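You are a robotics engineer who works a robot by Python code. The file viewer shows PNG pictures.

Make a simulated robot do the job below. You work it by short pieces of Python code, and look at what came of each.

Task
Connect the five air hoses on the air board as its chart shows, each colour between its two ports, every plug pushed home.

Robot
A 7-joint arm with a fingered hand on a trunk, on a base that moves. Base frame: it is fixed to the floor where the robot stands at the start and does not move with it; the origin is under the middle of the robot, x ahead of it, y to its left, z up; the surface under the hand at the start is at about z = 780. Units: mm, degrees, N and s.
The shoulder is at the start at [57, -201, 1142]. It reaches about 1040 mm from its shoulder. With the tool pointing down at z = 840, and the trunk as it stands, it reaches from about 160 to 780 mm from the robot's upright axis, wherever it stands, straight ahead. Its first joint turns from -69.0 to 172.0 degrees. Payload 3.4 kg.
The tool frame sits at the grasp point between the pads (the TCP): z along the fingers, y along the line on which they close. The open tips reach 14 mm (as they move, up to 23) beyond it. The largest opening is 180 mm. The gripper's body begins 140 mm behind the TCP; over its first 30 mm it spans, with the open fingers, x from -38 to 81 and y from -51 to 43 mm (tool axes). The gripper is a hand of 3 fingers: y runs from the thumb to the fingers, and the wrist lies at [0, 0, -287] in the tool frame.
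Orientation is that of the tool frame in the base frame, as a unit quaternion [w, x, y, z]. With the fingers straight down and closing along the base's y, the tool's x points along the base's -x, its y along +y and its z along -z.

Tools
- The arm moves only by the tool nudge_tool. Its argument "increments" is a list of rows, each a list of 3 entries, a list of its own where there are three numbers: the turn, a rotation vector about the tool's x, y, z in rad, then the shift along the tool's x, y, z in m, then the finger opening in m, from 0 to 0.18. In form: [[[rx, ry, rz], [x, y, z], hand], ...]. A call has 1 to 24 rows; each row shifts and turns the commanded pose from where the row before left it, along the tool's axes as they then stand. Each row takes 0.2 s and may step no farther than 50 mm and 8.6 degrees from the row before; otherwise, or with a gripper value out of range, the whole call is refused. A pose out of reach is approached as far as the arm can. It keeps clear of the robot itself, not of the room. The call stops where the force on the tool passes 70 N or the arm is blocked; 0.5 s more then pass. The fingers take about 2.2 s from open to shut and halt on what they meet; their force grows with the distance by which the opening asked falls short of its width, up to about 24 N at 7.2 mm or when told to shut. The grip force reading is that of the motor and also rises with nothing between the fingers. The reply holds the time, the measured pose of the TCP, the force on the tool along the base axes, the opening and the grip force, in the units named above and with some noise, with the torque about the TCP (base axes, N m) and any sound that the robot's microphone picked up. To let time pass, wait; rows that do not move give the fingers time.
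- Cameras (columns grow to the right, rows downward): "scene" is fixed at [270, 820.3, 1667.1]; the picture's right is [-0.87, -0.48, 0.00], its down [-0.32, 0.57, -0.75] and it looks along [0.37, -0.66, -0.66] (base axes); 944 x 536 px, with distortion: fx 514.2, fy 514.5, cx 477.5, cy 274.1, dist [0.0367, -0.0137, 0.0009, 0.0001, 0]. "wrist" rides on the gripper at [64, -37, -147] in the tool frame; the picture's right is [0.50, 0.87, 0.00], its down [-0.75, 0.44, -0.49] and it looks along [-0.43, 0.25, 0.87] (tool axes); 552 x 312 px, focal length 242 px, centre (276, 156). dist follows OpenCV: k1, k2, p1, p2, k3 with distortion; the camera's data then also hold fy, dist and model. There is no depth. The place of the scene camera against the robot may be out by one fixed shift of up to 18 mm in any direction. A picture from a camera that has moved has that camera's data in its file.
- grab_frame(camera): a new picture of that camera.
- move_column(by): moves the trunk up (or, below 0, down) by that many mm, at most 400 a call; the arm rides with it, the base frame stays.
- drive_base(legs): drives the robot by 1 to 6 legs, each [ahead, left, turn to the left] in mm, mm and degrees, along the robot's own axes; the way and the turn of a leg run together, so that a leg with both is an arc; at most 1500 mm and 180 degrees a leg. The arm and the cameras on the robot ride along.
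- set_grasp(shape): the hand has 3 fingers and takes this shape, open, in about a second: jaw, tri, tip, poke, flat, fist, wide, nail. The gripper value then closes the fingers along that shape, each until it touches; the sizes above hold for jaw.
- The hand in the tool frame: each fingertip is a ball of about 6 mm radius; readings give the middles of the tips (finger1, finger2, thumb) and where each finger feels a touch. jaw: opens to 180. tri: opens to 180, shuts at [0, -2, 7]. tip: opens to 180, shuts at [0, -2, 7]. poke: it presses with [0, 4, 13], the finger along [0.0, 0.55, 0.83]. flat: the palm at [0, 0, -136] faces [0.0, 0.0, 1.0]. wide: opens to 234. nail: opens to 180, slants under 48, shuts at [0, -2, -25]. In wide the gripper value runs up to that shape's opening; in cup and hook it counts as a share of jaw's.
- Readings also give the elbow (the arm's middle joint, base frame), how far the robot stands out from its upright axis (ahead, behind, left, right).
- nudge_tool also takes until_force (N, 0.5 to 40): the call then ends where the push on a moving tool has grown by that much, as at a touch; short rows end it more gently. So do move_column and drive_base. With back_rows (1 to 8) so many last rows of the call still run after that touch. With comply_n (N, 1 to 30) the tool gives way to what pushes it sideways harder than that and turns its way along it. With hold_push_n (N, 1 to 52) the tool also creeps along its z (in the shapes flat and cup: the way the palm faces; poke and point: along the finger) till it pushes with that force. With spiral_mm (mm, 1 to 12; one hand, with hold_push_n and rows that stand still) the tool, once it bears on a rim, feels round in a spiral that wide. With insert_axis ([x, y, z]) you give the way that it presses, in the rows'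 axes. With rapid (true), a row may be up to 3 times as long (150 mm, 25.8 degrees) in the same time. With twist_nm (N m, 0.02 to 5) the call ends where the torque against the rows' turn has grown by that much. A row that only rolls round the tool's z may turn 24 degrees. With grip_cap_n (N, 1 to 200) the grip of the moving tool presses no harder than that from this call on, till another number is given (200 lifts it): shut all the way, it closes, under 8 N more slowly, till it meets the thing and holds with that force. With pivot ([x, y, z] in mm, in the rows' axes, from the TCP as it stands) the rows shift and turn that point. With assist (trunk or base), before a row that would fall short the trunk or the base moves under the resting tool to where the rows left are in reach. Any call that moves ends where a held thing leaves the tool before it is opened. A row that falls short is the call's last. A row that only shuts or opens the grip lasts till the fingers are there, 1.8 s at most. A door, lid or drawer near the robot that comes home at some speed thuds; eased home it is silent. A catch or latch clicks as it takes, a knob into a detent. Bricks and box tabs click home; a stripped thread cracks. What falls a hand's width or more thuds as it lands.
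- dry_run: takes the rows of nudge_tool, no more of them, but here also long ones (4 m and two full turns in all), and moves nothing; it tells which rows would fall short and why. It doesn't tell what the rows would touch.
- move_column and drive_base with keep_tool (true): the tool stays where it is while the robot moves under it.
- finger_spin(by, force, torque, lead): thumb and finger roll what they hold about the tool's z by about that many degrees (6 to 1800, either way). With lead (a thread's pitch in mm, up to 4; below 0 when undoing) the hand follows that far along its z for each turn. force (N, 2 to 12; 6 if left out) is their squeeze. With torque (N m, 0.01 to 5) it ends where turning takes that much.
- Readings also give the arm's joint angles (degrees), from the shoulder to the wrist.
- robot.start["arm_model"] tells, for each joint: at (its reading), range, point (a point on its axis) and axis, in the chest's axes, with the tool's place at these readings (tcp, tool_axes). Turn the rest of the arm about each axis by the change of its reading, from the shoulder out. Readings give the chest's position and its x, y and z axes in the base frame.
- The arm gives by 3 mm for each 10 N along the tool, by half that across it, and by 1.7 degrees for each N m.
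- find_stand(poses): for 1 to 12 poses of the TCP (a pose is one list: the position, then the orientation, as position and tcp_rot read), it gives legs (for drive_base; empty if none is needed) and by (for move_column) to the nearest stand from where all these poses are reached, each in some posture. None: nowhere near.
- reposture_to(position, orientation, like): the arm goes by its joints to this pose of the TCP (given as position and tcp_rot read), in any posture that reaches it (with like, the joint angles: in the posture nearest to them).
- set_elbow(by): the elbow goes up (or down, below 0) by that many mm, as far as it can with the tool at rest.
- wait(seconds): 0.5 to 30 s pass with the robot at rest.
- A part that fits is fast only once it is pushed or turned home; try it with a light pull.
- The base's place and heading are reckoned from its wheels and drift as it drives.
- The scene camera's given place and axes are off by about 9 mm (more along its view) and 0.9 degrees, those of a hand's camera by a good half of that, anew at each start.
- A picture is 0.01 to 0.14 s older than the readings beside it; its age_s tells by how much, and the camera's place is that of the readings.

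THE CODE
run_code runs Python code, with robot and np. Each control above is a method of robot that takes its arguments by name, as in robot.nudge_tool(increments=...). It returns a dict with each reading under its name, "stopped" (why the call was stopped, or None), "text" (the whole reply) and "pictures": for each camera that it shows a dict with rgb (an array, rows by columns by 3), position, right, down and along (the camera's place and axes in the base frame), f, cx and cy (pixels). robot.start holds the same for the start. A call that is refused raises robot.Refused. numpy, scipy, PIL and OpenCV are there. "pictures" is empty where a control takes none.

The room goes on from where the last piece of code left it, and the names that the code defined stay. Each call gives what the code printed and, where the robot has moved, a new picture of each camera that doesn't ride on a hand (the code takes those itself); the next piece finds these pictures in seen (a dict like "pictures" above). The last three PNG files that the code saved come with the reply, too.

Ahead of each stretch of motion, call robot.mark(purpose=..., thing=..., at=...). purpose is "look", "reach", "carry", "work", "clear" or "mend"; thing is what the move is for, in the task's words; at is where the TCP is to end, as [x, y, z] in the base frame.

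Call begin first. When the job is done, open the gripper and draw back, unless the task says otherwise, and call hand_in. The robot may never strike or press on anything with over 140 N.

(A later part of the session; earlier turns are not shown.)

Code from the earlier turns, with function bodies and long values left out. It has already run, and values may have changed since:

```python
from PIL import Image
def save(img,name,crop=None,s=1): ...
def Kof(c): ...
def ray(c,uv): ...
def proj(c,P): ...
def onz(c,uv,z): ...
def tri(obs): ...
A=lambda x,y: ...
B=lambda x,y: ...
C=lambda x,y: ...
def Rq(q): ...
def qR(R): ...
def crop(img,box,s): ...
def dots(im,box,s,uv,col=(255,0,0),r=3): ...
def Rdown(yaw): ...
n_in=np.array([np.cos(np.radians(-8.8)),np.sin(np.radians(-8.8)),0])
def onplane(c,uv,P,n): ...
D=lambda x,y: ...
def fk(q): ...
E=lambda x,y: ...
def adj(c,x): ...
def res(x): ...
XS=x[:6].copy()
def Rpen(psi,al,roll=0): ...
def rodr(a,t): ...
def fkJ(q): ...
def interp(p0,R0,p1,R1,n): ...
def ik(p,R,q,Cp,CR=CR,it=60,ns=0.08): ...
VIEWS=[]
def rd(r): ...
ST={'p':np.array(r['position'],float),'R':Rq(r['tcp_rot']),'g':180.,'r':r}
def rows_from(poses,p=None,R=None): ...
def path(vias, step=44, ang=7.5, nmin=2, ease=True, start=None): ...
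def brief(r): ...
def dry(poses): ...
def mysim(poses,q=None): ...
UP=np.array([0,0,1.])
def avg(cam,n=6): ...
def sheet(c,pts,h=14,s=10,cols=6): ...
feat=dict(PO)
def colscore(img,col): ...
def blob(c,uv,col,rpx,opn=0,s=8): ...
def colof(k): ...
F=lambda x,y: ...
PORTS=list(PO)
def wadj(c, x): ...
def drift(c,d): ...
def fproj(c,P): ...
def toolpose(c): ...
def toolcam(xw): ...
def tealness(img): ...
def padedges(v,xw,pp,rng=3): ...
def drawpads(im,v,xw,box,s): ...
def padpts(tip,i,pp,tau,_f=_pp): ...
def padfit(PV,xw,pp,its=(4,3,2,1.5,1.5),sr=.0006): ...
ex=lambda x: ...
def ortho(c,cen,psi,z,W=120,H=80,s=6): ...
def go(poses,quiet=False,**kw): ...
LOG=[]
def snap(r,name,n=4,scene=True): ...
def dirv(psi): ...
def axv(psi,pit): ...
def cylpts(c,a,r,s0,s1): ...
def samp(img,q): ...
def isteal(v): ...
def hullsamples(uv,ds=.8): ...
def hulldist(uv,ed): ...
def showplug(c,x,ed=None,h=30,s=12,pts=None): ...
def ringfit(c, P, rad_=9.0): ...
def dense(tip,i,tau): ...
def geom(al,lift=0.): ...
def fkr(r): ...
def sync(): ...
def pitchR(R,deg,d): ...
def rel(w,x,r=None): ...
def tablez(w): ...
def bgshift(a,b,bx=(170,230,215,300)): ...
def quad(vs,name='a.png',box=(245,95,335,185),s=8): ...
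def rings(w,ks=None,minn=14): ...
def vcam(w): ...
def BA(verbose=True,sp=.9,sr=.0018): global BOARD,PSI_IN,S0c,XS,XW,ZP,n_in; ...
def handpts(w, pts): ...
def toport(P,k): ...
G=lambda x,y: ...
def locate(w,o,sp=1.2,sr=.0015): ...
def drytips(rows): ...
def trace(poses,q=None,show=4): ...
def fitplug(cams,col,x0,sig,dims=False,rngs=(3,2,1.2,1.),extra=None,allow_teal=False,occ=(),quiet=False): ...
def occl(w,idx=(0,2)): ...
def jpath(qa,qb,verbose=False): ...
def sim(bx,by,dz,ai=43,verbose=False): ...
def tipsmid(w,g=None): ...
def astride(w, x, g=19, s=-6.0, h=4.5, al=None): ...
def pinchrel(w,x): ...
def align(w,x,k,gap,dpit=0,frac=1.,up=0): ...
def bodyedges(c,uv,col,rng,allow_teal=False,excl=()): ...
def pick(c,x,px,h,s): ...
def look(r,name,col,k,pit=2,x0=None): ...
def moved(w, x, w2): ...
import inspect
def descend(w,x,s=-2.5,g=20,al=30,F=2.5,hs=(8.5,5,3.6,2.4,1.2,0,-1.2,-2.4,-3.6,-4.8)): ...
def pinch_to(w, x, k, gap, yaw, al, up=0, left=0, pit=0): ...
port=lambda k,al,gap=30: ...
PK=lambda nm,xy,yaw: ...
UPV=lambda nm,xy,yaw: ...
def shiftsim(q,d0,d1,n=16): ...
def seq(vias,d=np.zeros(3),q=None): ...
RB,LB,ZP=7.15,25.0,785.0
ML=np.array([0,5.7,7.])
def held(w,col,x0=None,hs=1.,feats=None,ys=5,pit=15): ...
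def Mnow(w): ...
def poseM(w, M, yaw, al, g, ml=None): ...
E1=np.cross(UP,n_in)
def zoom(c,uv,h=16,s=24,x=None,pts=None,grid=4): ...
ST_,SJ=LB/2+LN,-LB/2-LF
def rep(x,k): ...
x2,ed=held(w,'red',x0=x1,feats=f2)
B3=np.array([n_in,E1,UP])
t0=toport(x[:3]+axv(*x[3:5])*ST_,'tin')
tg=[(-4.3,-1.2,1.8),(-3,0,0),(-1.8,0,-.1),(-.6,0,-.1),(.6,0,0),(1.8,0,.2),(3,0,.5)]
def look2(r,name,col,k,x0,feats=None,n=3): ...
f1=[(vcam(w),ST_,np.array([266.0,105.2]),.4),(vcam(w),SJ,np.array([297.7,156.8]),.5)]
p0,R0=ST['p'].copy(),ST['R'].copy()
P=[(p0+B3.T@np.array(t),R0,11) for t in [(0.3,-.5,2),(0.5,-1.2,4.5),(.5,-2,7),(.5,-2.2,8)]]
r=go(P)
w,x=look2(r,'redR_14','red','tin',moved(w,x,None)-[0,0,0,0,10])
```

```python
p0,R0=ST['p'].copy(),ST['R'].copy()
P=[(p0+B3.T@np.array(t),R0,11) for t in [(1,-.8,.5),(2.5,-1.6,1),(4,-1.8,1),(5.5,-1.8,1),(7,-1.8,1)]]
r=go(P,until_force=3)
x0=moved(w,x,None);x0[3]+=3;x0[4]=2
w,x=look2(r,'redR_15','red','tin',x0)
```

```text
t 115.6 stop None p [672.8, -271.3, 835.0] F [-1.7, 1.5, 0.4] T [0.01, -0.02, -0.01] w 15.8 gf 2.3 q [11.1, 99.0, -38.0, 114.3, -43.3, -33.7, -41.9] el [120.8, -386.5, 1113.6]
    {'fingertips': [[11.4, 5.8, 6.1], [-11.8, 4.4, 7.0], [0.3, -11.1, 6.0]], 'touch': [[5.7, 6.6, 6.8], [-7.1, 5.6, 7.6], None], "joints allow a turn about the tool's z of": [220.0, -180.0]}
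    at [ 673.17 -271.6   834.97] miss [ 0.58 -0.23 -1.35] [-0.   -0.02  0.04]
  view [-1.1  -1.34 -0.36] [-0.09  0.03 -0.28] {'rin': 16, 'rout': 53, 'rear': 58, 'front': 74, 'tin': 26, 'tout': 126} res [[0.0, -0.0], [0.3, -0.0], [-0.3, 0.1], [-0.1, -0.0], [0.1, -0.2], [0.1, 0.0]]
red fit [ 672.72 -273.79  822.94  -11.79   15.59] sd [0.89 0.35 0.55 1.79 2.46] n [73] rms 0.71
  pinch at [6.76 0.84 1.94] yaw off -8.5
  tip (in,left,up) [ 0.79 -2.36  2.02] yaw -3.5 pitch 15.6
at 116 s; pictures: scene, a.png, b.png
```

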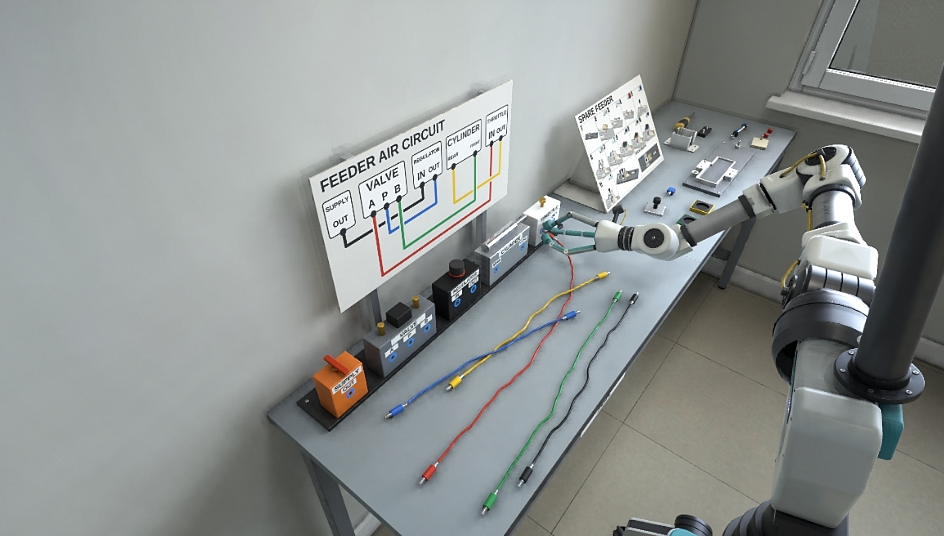

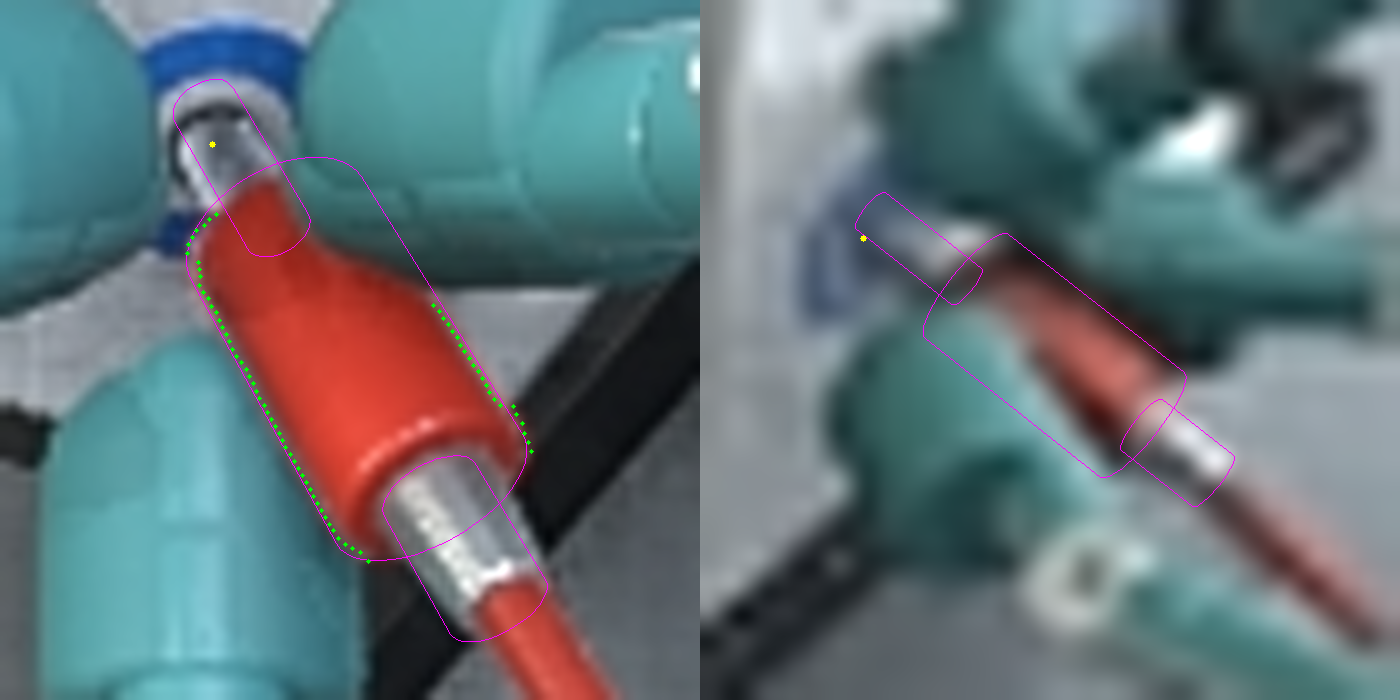

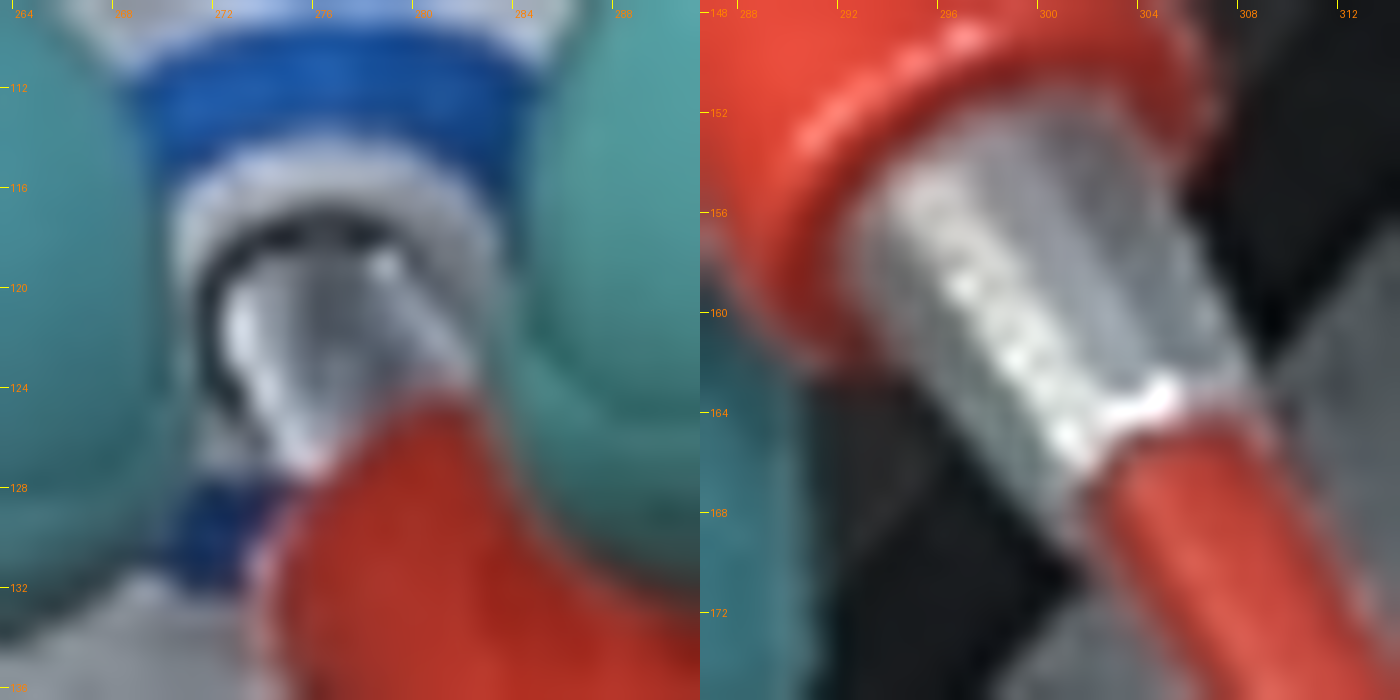

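```python
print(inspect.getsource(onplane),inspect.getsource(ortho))
V={v['name']:v for v in VIEWS}
v=V['redR_10'];c=vcam(v)
Image.fromarray(np.hstack([zoom(c,(245,215),60,6,grid=10),zoom(c,(265,90),60,6,grid=10)])).save('a.png')
v=V['drv2'];c=vcam(v)
Image.fromarray(np.hstack([zoom(c,(240,170),60,6,grid=10),zoom(c,(350,60),60,6,grid=10)])).save('b.png')
save(w['S']['rgb'],'c.png',(280,170,600,450),4)
```

```text
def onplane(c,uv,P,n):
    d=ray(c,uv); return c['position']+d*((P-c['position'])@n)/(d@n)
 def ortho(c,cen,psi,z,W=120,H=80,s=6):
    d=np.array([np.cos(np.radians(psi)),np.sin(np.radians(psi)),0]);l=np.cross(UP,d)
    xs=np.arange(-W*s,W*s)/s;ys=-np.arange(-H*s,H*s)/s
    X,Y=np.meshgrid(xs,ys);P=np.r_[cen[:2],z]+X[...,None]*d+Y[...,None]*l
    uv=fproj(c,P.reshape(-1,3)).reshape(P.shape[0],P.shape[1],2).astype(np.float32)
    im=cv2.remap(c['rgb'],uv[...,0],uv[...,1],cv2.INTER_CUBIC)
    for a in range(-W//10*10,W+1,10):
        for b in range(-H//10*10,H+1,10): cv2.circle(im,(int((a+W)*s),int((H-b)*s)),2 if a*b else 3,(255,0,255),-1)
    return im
at 116 s; pictures: a.png, b.png, c.png
```

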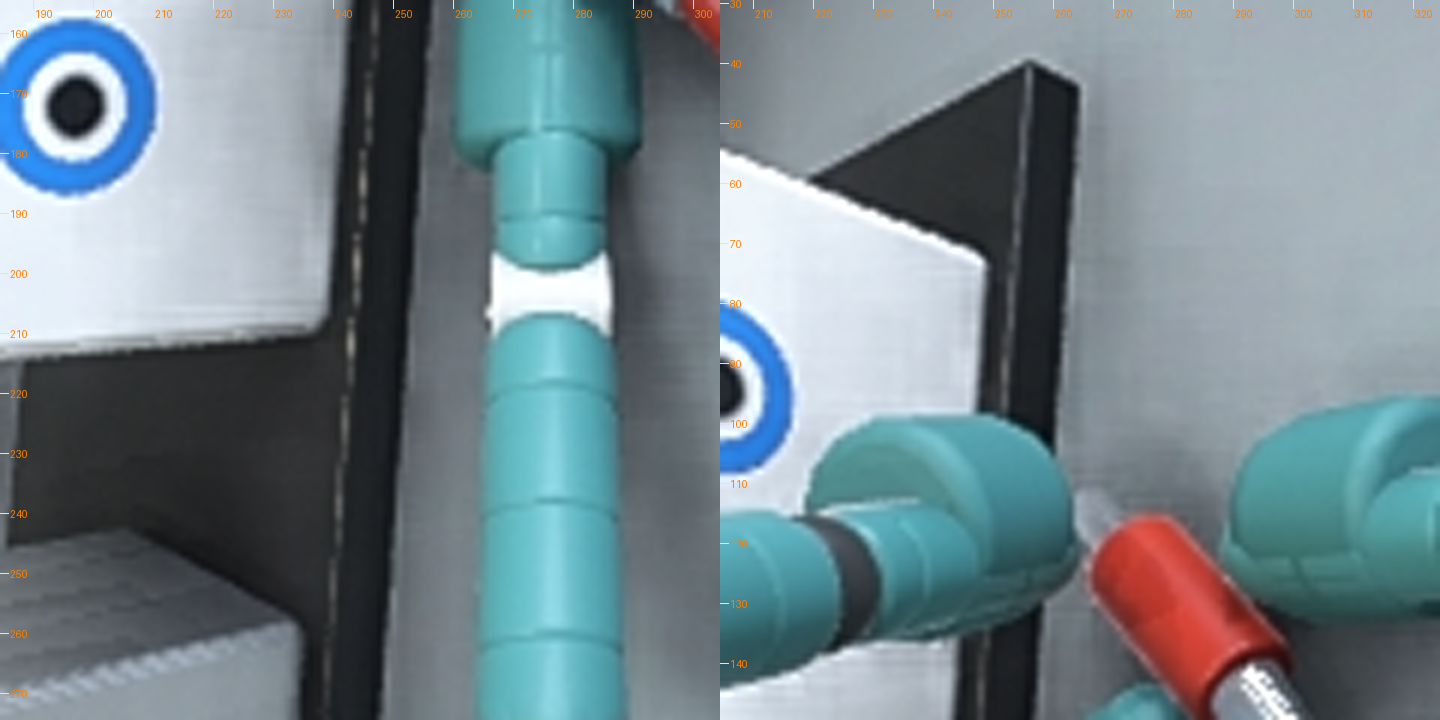

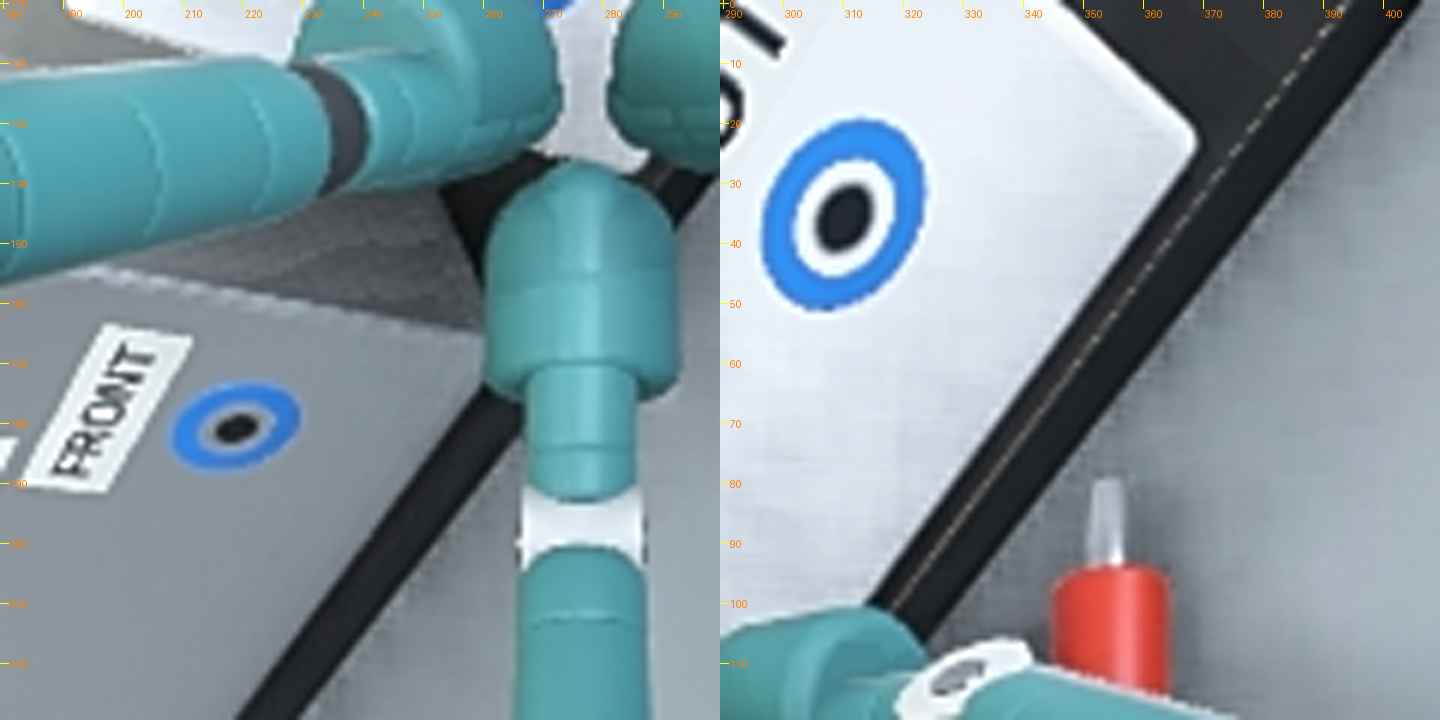

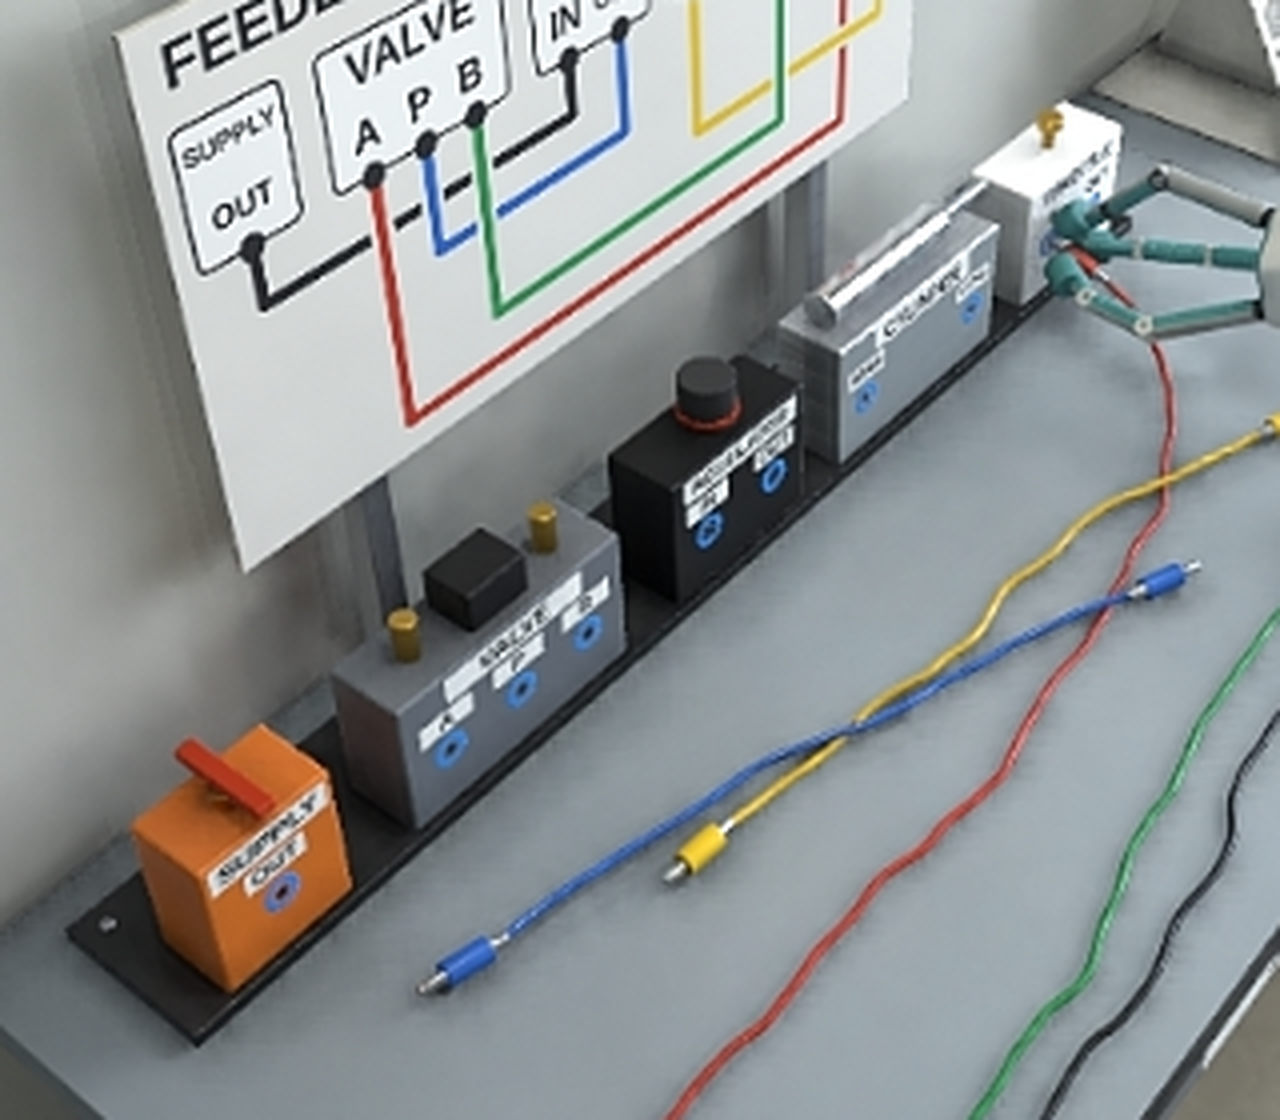

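```python
c=vcam(V['redR_10']);F0=feat['tin']
for nm,uv in [('thr L',(239.3,210)),('thr R',(249,73)),('cyl R',(234.5,258))]:
    print(nm,toport(onplane(c,uv,F0,n_in),'tin'))
for uv in [(252.5,210),(262.7,73),(264.5,44)]: print('bottom',toport(onz(c,uv,778),'tin'))
for z_ in (786,787,788): print(z_,[toport(onz(c,uv,z_),'tin') for uv in [(243,210),(252.5,73),(256,40)]])
c=vcam(V['drv2'])
print('thr R',toport(onplane(c,(369.5,23.5),F0,n_in),'tin'))
for uv in [(324,106),(406,0)]: print('bottom',toport(onz(c,uv,778),'tin'))
for z_ in (786,787,788): print(z_,[toport(onz(c,uv,z_),'tin') for uv in [(319,101),(394,0)]])
S=w['S']
for nm,uv in [('sup L',(232,990)),('sup R',(352,890)),('valve L',(415,828)),('valve R',(626,650)),('reg L',(678,600)),('reg R',(802,492)),('cyl L',(840,463)),('cyl R',(992,335)),('thr L',(1022,306))]:
    q=(np.array(uv)+.5)/4-.5+[280,170];print(nm,toport(onplane(S,q,F0,n_in),'tin'))
print({k:toport(feat[k],'tin').round(1).tolist() for k in PORTS})
```

```text
thr L [ -0.    28.88 -38.76]
thr R [ -0.   -84.11 -37.97]
cyl R [ -0.    66.74 -37.66]
bottom [ -3.01  29.12 -49.99]
bottom [ -3.17 -87.32 -49.99]
bottom [  -2.72 -113.04  -49.99]
786 [array([ -0.64,  28.98, -41.99]), array([  0.57, -85.58, -41.99]), array([  -0.83, -113.81,  -41.99])]
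787 [array([ -1.97,  28.69, -40.99]), array([ -0.77, -84.92, -40.99]), array([  -2.16, -112.92,  -40.99])]
788 [array([ -3.3 ,  28.4 , -39.99]), array([ -2.11, -84.26, -39.99]), array([  -3.48, -112.02,  -39.99])]
thr R [  0.   -84.72 -37.73]
bottom [ -2.53 -16.79 -49.99]
bottom [  -2.75 -109.15  -49.99]
786 [array([ -1.93, -18.75, -41.99]), array([  -1.36, -104.3 ,  -41.99])]
787 [array([ -2.97, -19.06, -40.99]), array([  -2.39, -104.02,  -40.99])]
788 [array([ -4.  , -19.36, -39.99]), array([  -3.43, -103.74,  -39.99])]
sup L [  0.   721.26 -36.86]
sup R [  0.   644.71 -39.81]
valve L [ -0.   600.32 -34.67]
valve R [  0.   436.85 -38.43]
reg L [  0.   391.37 -34.54]
reg R [  0.   274.46 -33.97]
cyl L [  0.   235.71 -37.3 ]
cyl R [  0.    65.21 -40.73]
thr L [  0.    28.8  -37.91]
{'sup': [0.0, 683.0, 0.0], 'A': [-0.0, 569.7, 0.0], 'P': [-0.0, 517.6, -0.0], 'B': [-0.0, 465.7, 0.0], 'rin': [-0.0, 362.4, 0.0], 'rout': [0.0, 302.8, 0.0], 'rear': [0.0, 210.7, 0.1], 'front': [-0.0, 94.2, 0.0], 'tin': [0.0, 0.0, 0.0], 'tout': [-0.0, -56.1, -0.0]}
at 116 s; pictures: none, as the robot has not moved
```

```python
def go(poses,quiet=False,**kw):
    for i in range(0,len(poses),24):
        ch=poses[i:i+24]
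        r=robot.nudge_tool(increments=rows_from(ch),**kw);ST.update(g=ch[-1][2],r=r)
        dp=np.array(r['position'])-ch[-1][0]
        if r['stopped'] or np.linalg.norm(dp)>9: sync()
        else: ST['p'],ST['R']=ch[-1][0].copy(),ch[-1][1].copy()
        LOG.append((ch[-1],np.array(r['position']),Rq(r['tcp_rot']),rd(r)))
        if not quiet: brief(r);print('    miss',dp.round(1))
        if r['stopped']: break
    return r
def setoff(w): ST['off']=ST['p']+ST['R']@ML-handpts(w,ML)[0]
def PM(M,yaw,al,g,ml=None):
    ml=ML if ml is None else ml;R=Rpen(yaw,al);return (np.array(M)+ST['off']-R@ml,R,g)
def Mcur(ml=None): return ST['p']+ST['R']@(ML if ml is None else ml)-ST['off']
def W(k,i,l,z): return np.r_[(feat[k]+n_in*i+E1*l)[:2],z]
setoff(w);print(toport(Mcur(),'tin'),Mcur())
m=toport(Mcur(),'tin');z0=Mcur()[2]
vias=[PM(W('tin',m[0]-3,m[1],z0-4),-3,17,11),PM(W('tin',-27,14,808),-6,23,11),PM(W('tin',-29,40,793),-10,31,11),PM(W('tin',-29,46,786),-11,34,11)]
robot.mark(purpose='mend',thing='red hose plug',at=list(map(float,vias[-1][0])))
P=path(vias,step=10,ang=5);print(len(P));trace(P)
r=go(P)
w=snap(r,'redR_16',n=2,scene=False);locate(w,rings(w));setoff(w);c=vcam(w)
x,ed=held(w,'red',x0=np.r_[Mcur()-axv(-20,0)*7,-20,3]);print(Mcur(),toport(x[:3],'tin'))
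Image.fromarray(showplug(c,x,ed[0],45,8)).save('a.png')
```

```text
[-18.33  -0.41  -1.72] [ 678.88 -274.27  826.27]
8
3 [  1.  96. -25. 122. -17. -40. -67.] 0.0 [ 128. -390. 1089.] sv 0.12
7 [  17.   77.  -27.  128.   11.  -57. -103.] 0.0 [ 131. -377.  973.] sv 0.214
t 118.1 stop None p [671.4, -222.6, 801.1] F [0.4, 0.2, 6.9] T [-0.15, 0.1, 0.0] w 9.8 gf 0.1 q [17.2, 76.5, -26.8, 128.0, 10.7, -56.6, -104.0] el [131.2, -374.9, 975.0]
    {'fingertips': [[8.1, -0.6, 5.1], [-9.4, 6.6, 6.8], [0.4, -10.9, 7.6]], 'touch': [[20.9, 11.4, -3.8], None, None], "joints allow a turn about the tool's z of": [360.0, -80.0]}
    miss [-0.4  1.3  5.2]
  view [-1.54 -2.72 -2.  ] [ 0.01  0.06 -0.15] {'rear': 40, 'front': 60, 'tin': 138} res [[0.1, -0.1], [-0.1, 0.0], [0.0, -0.0]]
red fit [ 668.97 -222.28  790.34  -19.97    3.47] sd [ 4.7   1.86  1.75  4.96 11.51] n [0] rms 0.05
  pinch at [7.35 0.   0.33] yaw off -9.2
[ 675.5  -224.91  789.69] [-35.66  49.6  -37.65]
at 118 s; pictures: scene, a.png
```

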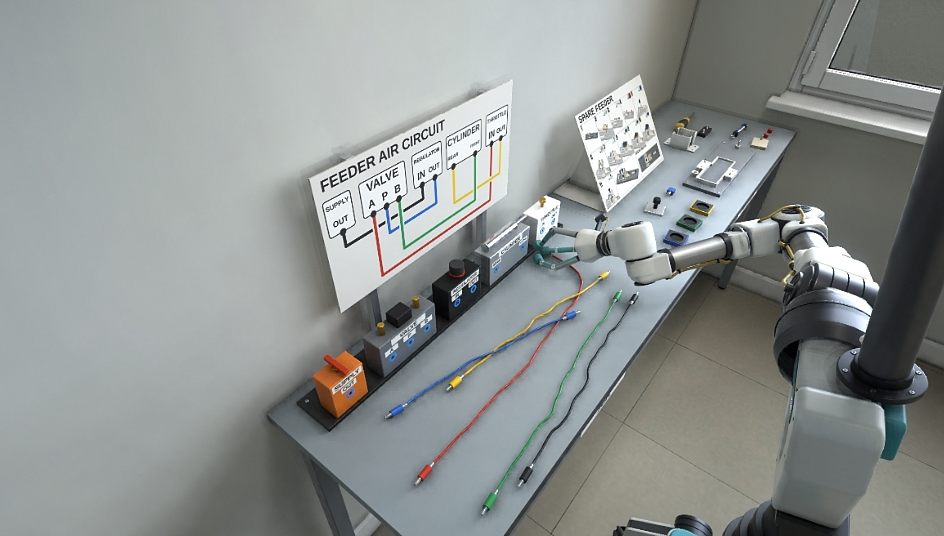

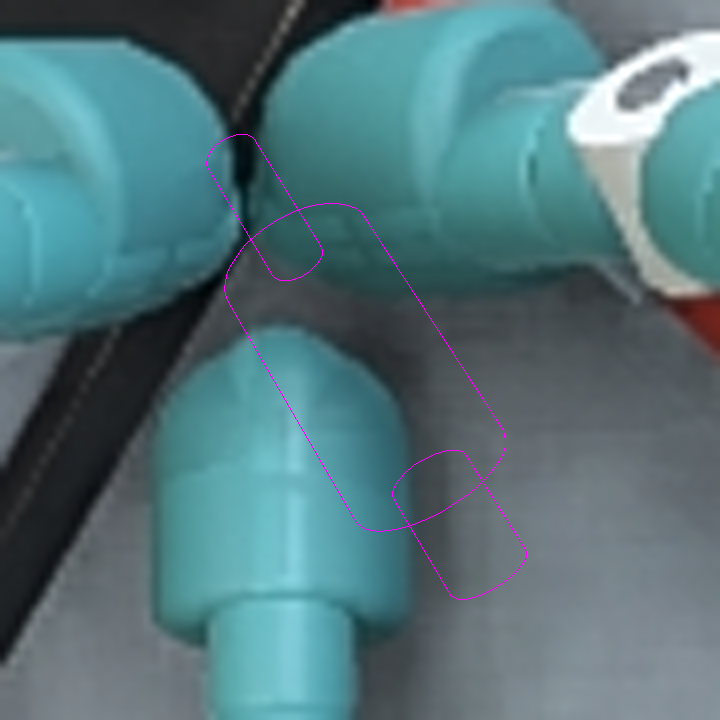

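```python
save(w['rgb'],'b.png',None,2);Sx=adj(avg('scene',4),XS);Image.fromarray(zoom(Sx,(555,255),40,10,grid=10)).save('c.png')
print(r['text'])
```

```text
clock: 118.1
position: [671.4, -222.6, 801.1]
tcp_rot: [0.3, -0.564, 0.677, -0.365]
contact_force: [0.4, 0.2, 6.9]
wrist_torque: [-0.15, 0.1, 0.0]
grip_width: 9.8
grasp_force: 0.1
shape: jaw
fingertips: [[8.1, -0.6, 5.1], [-9.4, 6.6, 6.8], [0.4, -10.9, 7.6]]
touch: [[20.9, 11.4, -3.8], -, -]
joint angles: [17.2, 76.5, -26.8, 128.0, 10.7, -56.6, -104.0]
elbow: [131.2, -374.9, 975.0]
joints allow a turn about the tool's z of: [360.0, -80.0]
trunk travel left (down, up): [-182.0, 360.0]
robot x, y, heading: [7.3, 193.5, 0.8]
stands out: [685.0, 261.0, 260.0, 658.0]
chest position: [71.0, 191.6, 1078.1]
chest axes: [[0.9761, 0.013, -0.2171], [-0.0122, 0.9999, 0.005], [0.2172, -0.0022, 0.9761]]
at 118 s; pictures: b.png, c.png
```

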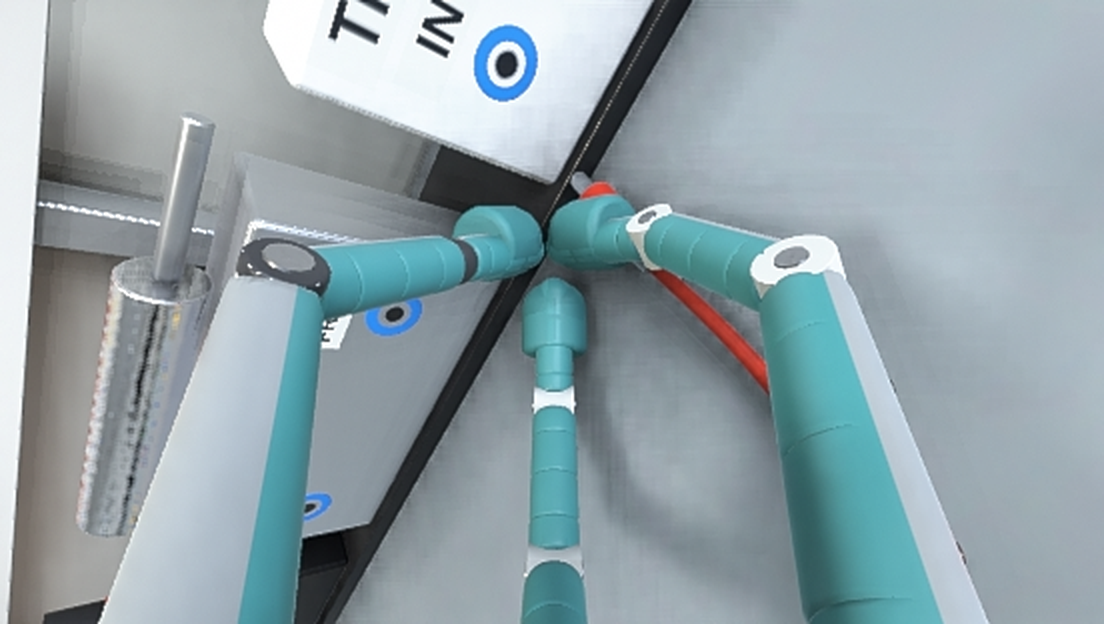

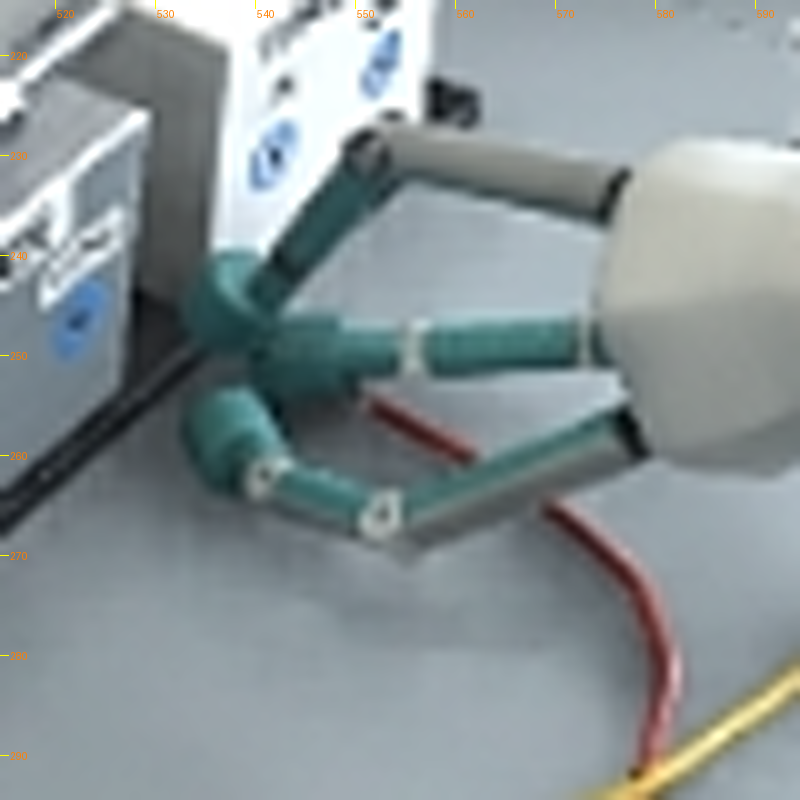

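```python
tp=onz(c,(288.5,88.5),785);hp=onz(c,(332,139),785);d=tp-hp;yaw=np.degrees(np.arctan2(d[1],d[0]));print(toport(tp,'tin'),toport(hp,'tin'),yaw,np.linalg.norm(d))
x=np.r_[tp-axv(yaw,0)*ST_,yaw,0]
def MLg(g): return np.array([0,(g/2+6.2)/2,7.3])
def over(x,h,s=-5,g=21,al=34,dyaw=0): return PM(x[:3]+axv(x[3],0)*s+UP*h,x[3]+dyaw,al,g,MLg(g))
ST['off']=ST['off']+UP*3   # the arm is pressed up by the contact at present
vias=[PM(Mcur()+UP*12-n_in*2,-11,34,14),over(x,14)]
robot.mark(purpose='mend',thing='red hose plug',at=list(map(float,vias[-1][0])))
r=go(path(vias,step=10))
def lookplug(r,name,col,x,sig=(4,4,.2,8,.7),rngs=(5,3,2,1.2,1.),n=2):
    w=snap(r,name,n=n,scene=False);locate(w,rings(w));setoff(w);c=vcam(w)
    x,ed=fitplug([c],col,np.r_[x[:2],ZP,x[3],0],list(sig),occ=occl(w),allow_teal=True,rngs=rngs)
    a=axv(x[3],0);print('  tips rel',np.array([a,np.cross(UP,a),UP])@(handpts(w,MLg(ST['g']))[0]-x[:3]))
    Image.fromarray(showplug(c,x,ed[0],45,8)).save('a.png');return w,x
w,x=lookplug(r,'redR_17','red',x);print(toport(x[:3],'tin'));save(w['rgb'],'b.png',None,2)
```

```text
[ -4.39  21.36 -42.99] [-60.02  27.69 -42.99] -14.812572701403989 55.99561441423321
t 120.5 stop None p [664.2, -246.8, 812.8] F [-0.1, -0.2, 0.6] T [0.0, 0.01, -0.01] w 20.0 gf 0.0 q [15.0, 80.7, -24.6, 128.9, 12.2, -58.4, -99.2] el [126.2, -379.2, 1002.6]
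    {'fingertips': [[15.4, 7.6, 6.8], [-13.9, 7.8, 6.9], [-0.7, -16.1, 7.5]], "joints allow a turn about the tool's z of": [360.0, -80.0]}
    miss [ 1.1 -0.9  2.3]
  view [ 0.15 -2.28  0.03] [ 0.08 -0.02 -0.15] {'rear': 74, 'front': 89, 'tin': 113} res [[-0.0, -0.0], [0.0, 0.0], [0.0, -0.0]]
red fit [ 670.4  -248.02  785.    -14.81    0.  ] sd [4.  4.  0.2 8.  0.7] n [0] rms 0.0
  tips rel [-4.37 -2.04 13.33]
[-30.52  24.34 -42.99]
at 120 s; pictures: scene, a.png, b.png
```

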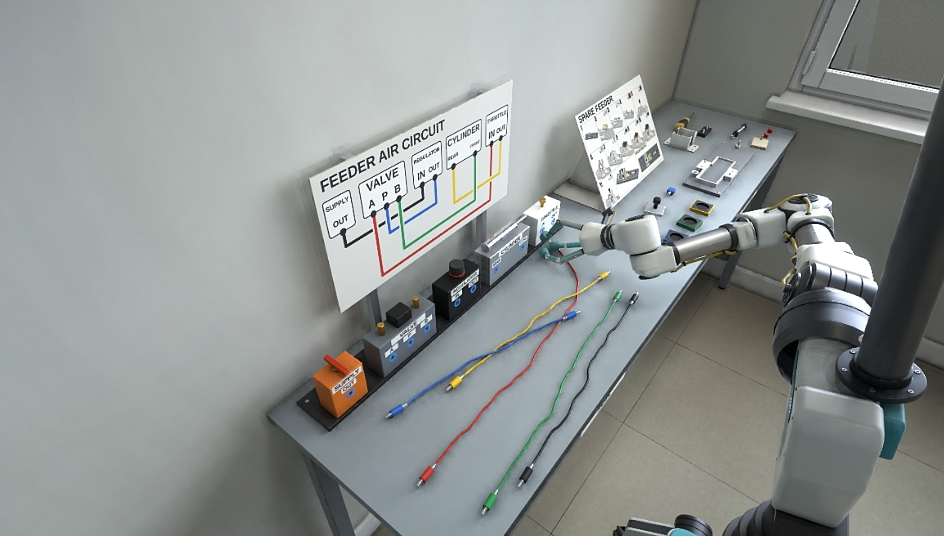

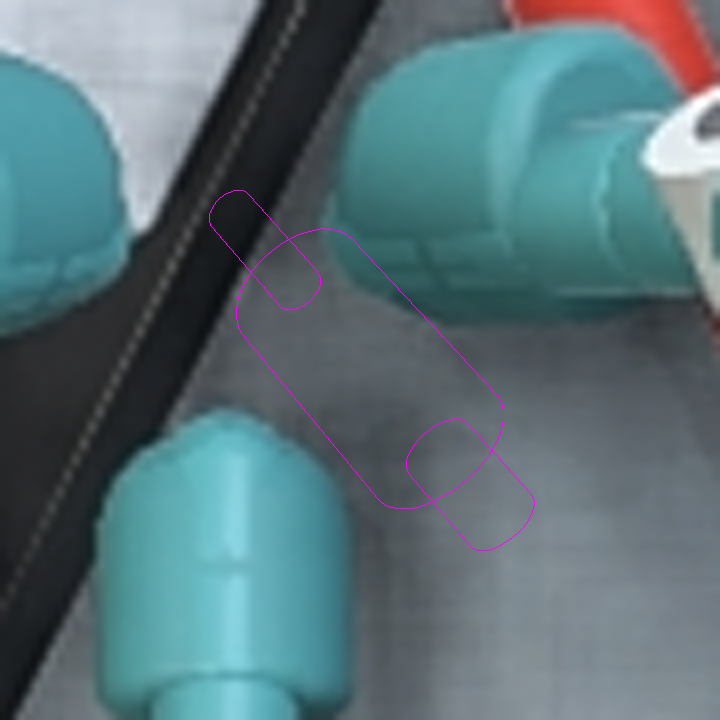

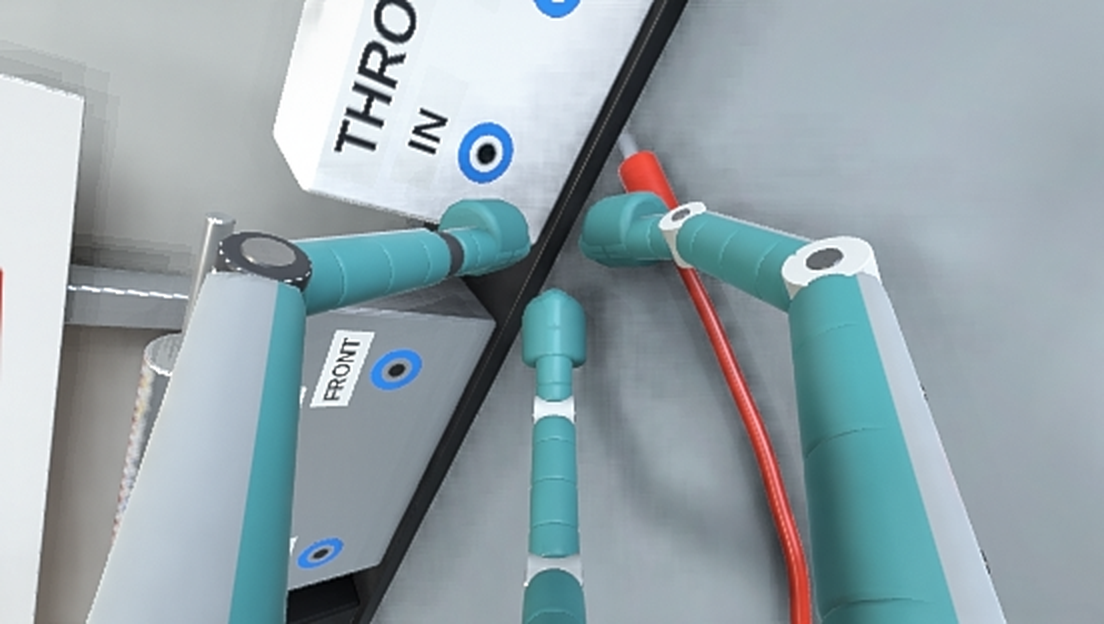

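```python
c=vcam(w);tp=onz(c,(311,67.5),785);hp=onz(c,(344,136),785);d=tp-hp;yaw=np.degrees(np.arctan2(d[1],d[0]))
x,ed=fitplug([c],'red',np.r_[tp-axv(yaw,0)*ST_,yaw,0],[4,4,.2,4,.7],occ=occl(w));print(toport(x[:3],'tin'))
Image.fromarray(showplug(c,x,ed[0],45,8)).save('b.png')
vias=[over(x,12)]
robot.mark(purpose='mend',thing='red hose plug',at=list(map(float,vias[-1][0])))
r=go(path(vias,step=18,ang=6))
w,x=lookplug(r,'redR_18','red',x);print(toport(x[:3],'tin'))
```

```text
red fit [ 659.82 -284.69  784.95  -36.16   -0.28] sd [0.23 0.11 0.21 0.56 0.77] n [64] rms 0.36
[-35.68 -13.48 -43.03]
t 122.0 stop None p [653.3, -279.0, 810.3] F [0.3, 0.9, 1.1] T [-0.04, 0.02, -0.01] w 20.1 gf 0.0 q [28.1, 64.9, -30.4, 127.2, 6.8, -86.7, -97.8] el [170.9, -343.8, 905.6]
    {'fingertips': [[13.7, 6.4, 7.1], [-13.9, 7.8, 6.9], [-0.1, -17.4, 6.9]], 'touch': [[16.5, 13.8, 10.1], None, None], "joints allow a turn about the tool's z of": [260.0, -90.0]}
    miss [-0.1 -0.7  1.1]
  view [ 0.05 -3.08 -0.53] [ 0.01  0.01 -0.18] {'front': 100, 'tin': 43, 'tout': 109} res [[-0.0, -0.0], [-0.0, 0.2], [0.0, -0.0]]
red fit [ 659.82 -284.69  785.    -36.16    0.  ] sd [4.  4.  0.2 8.  0.7] n [0] rms 0.0
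  tips rel [-5.46 -0.77 12.02]
[-35.68 -13.48 -42.99]
at 122 s; pictures: scene, b.png, a.png
```

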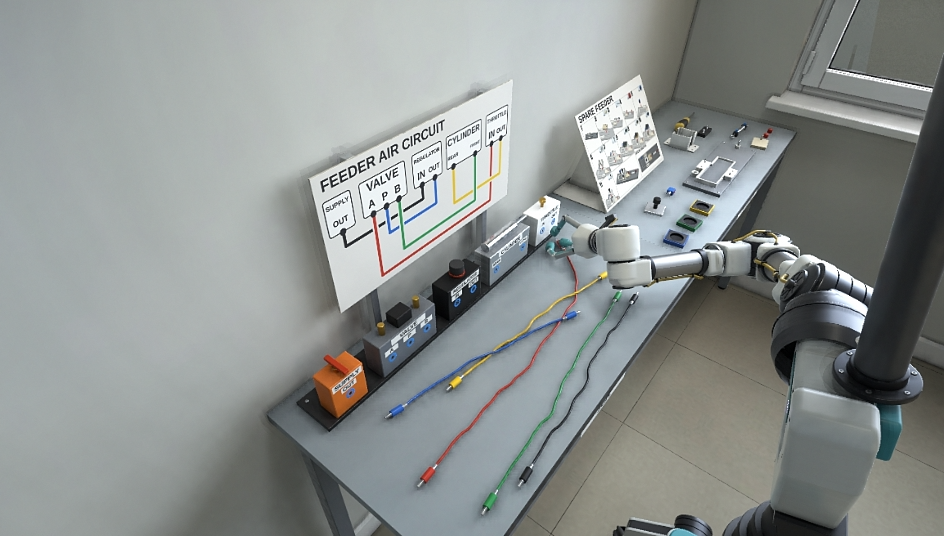

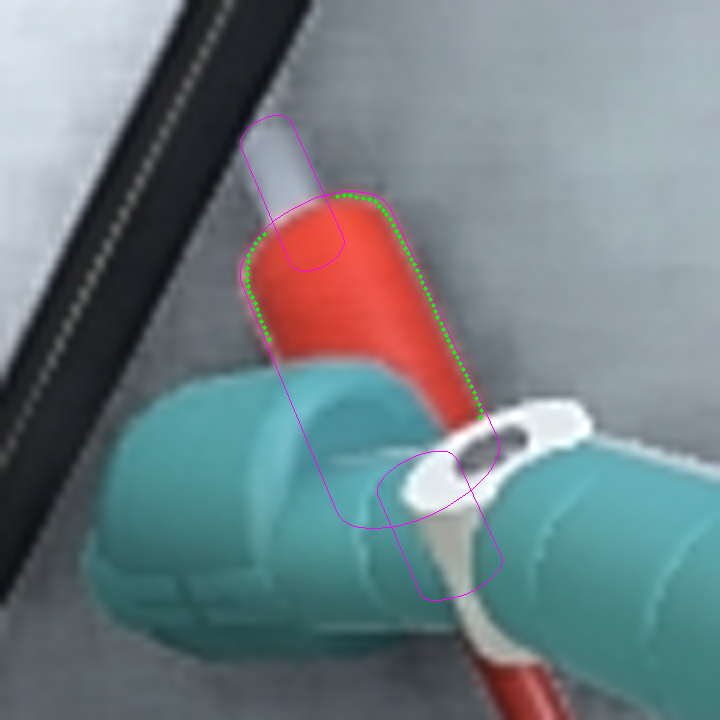

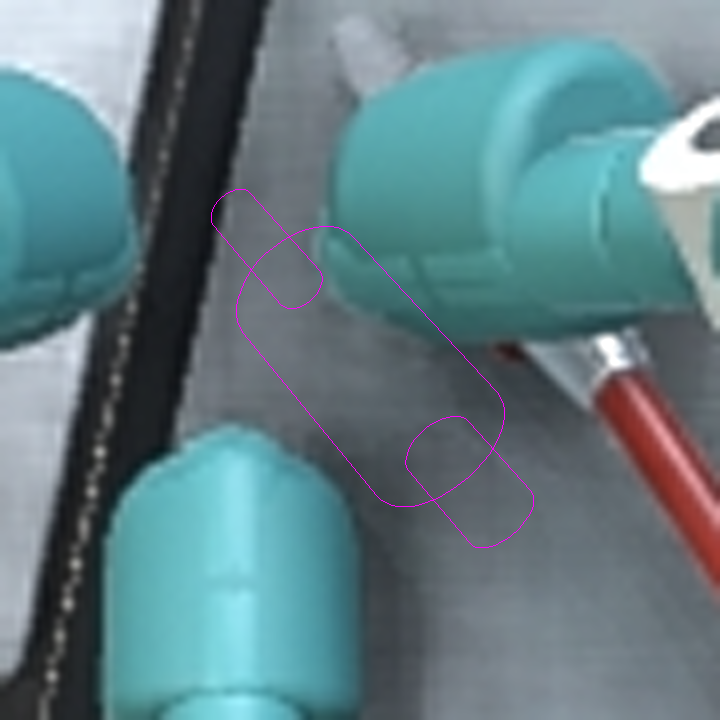

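```python
c=vcam(w);u0,v0=fproj(c,x[:3])[0].round()-45
tp=onz(c,(u0+358/8,v0+40/8),785);hp=onz(c,(u0+625/8,v0+398/8),785);d=tp-hp;yaw=np.degrees(np.arctan2(d[1],d[0]));print(yaw,np.linalg.norm(d))
x=np.r_[(tp+hp)/2-axv(yaw,0)*(ST_+SJ)/2,yaw,0];print(x)
vias=[PM(Mcur()+UP*6,-37,34,21),over(x,18)]
r=go(path(vias,step=12,ang=6))
w,x=lookplug(r,'redR_19','red',x);print(toport(x[:3],'tin'))
```

```text
-43.310710172210776 49.26655729659298
[ 646.26 -297.68  785.    -43.31    0.  ]
t 123.3 stop None p [640.4, -291.7, 815.4] F [0.0, 0.1, -0.3] T [0.03, -0.02, -0.02] w 19.7 gf 0.0 q [30.6, 62.5, -31.1, 126.8, 6.1, -94.4, -95.7] el [181.9, -335.7, 892.0]
    {'fingertips': [[15.4, 9.3, 8.0], [-13.9, 7.8, 6.9], [-0.1, -17.4, 6.9]], "joints allow a turn about the tool's z of": [260.0, -90.0]}
    miss [-0.8 -1.4  0.3]
  view [-1.22 -1.94 -1.14] [ 0.07  0.03 -0.18] {'front': 101, 'tin': 98, 'tout': 81} res [[-0.0, -0.0], [-0.0, 0.1], [0.1, -0.0]]
red fit [ 650.34 -297.11  785.02  -48.07   -0.17] sd [0.24 0.16 0.2  0.64 0.7 ] n [68] rms 0.83
  tips rel [-7.01 -4.55 17.09]
[-43.26 -27.15 -42.97]
at 123 s; pictures: scene, a.png
```

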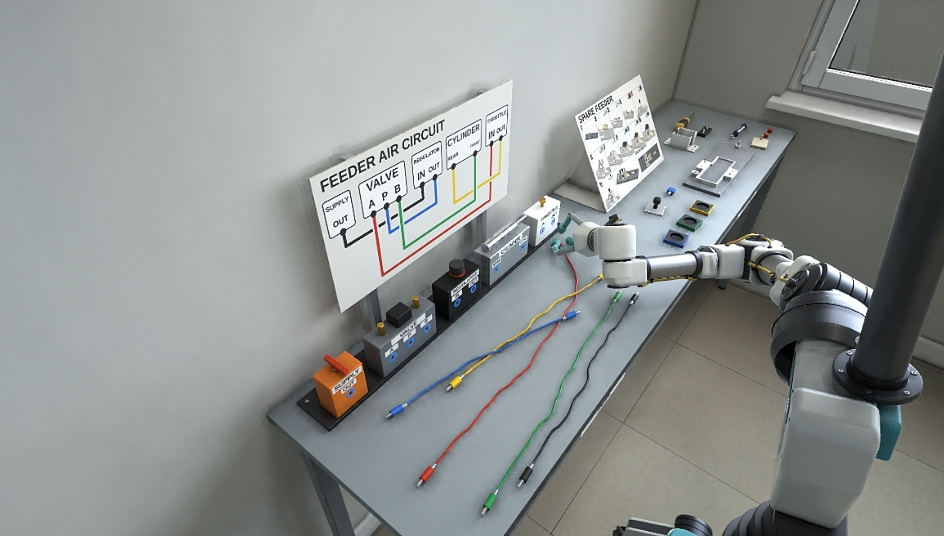

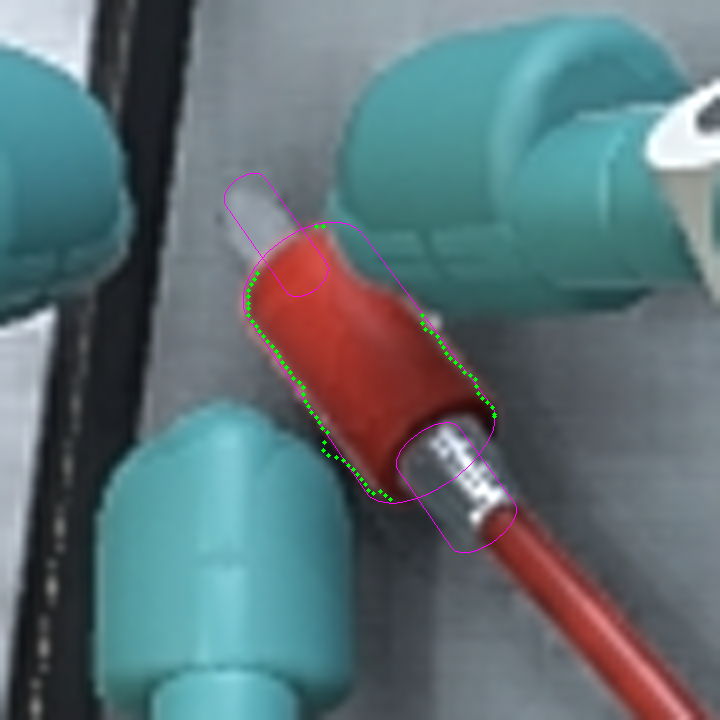

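```python
x[3]=-47.2
def pinchrows(x,s=-4.5,al=34):
    return [over(x,15,s,21,al),over(x,10.5,s,21,al),over(x,5.5,s,21,al),over(x,1.5,s,21,al),over(x,-.6,s,21,al)],[over(x,-1.1,s,15,al),over(x,-1.5,s,11,al)]
P1,P2=pinchrows(x)
robot.mark(purpose='reach',thing='red hose plug',at=list(map(float,P2[-1][0])))
r=go(P1)
w,x1=lookplug(r,'redR_20','red',x,rngs=(3,2,1.2,1.))
```

```text
t 124.7 stop None p [646.7, -290.7, 798.9] F [-0.3, -0.3, 0.1] T [-0.03, 0.01, 0.01] w 19.7 gf 0.0 q [33.3, 58.2, -34.3, 123.0, 2.9, -97.6, -94.5] el [196.4, -318.9, 873.2]
    {'fingertips': [[14.6, 8.1, 7.4], [-13.9, 7.8, 6.9], [-0.1, -17.4, 6.9]], 'touch': [[20.9, 17.0, 8.3], None, None], "joints allow a turn about the tool's z of": [270.0, -90.0]}
    miss [ 0.4 -1.5  1.4]
  view [-1.24 -2.13  0.42] [ 0.06 -0.01 -0.16] {'front': 94, 'tin': 111, 'tout': 109} res [[-0.0, -0.0], [-0.0, 0.1], [0.0, -0.0]]
red fit [ 650.09 -297.12  785.02  -46.33   -0.33] sd [0.22 0.13 0.19 0.5  0.69] n [82] rms 0.68
  tips rel [-4.05  0.63 -0.16]
at 125 s; pictures: scene, a.png
```

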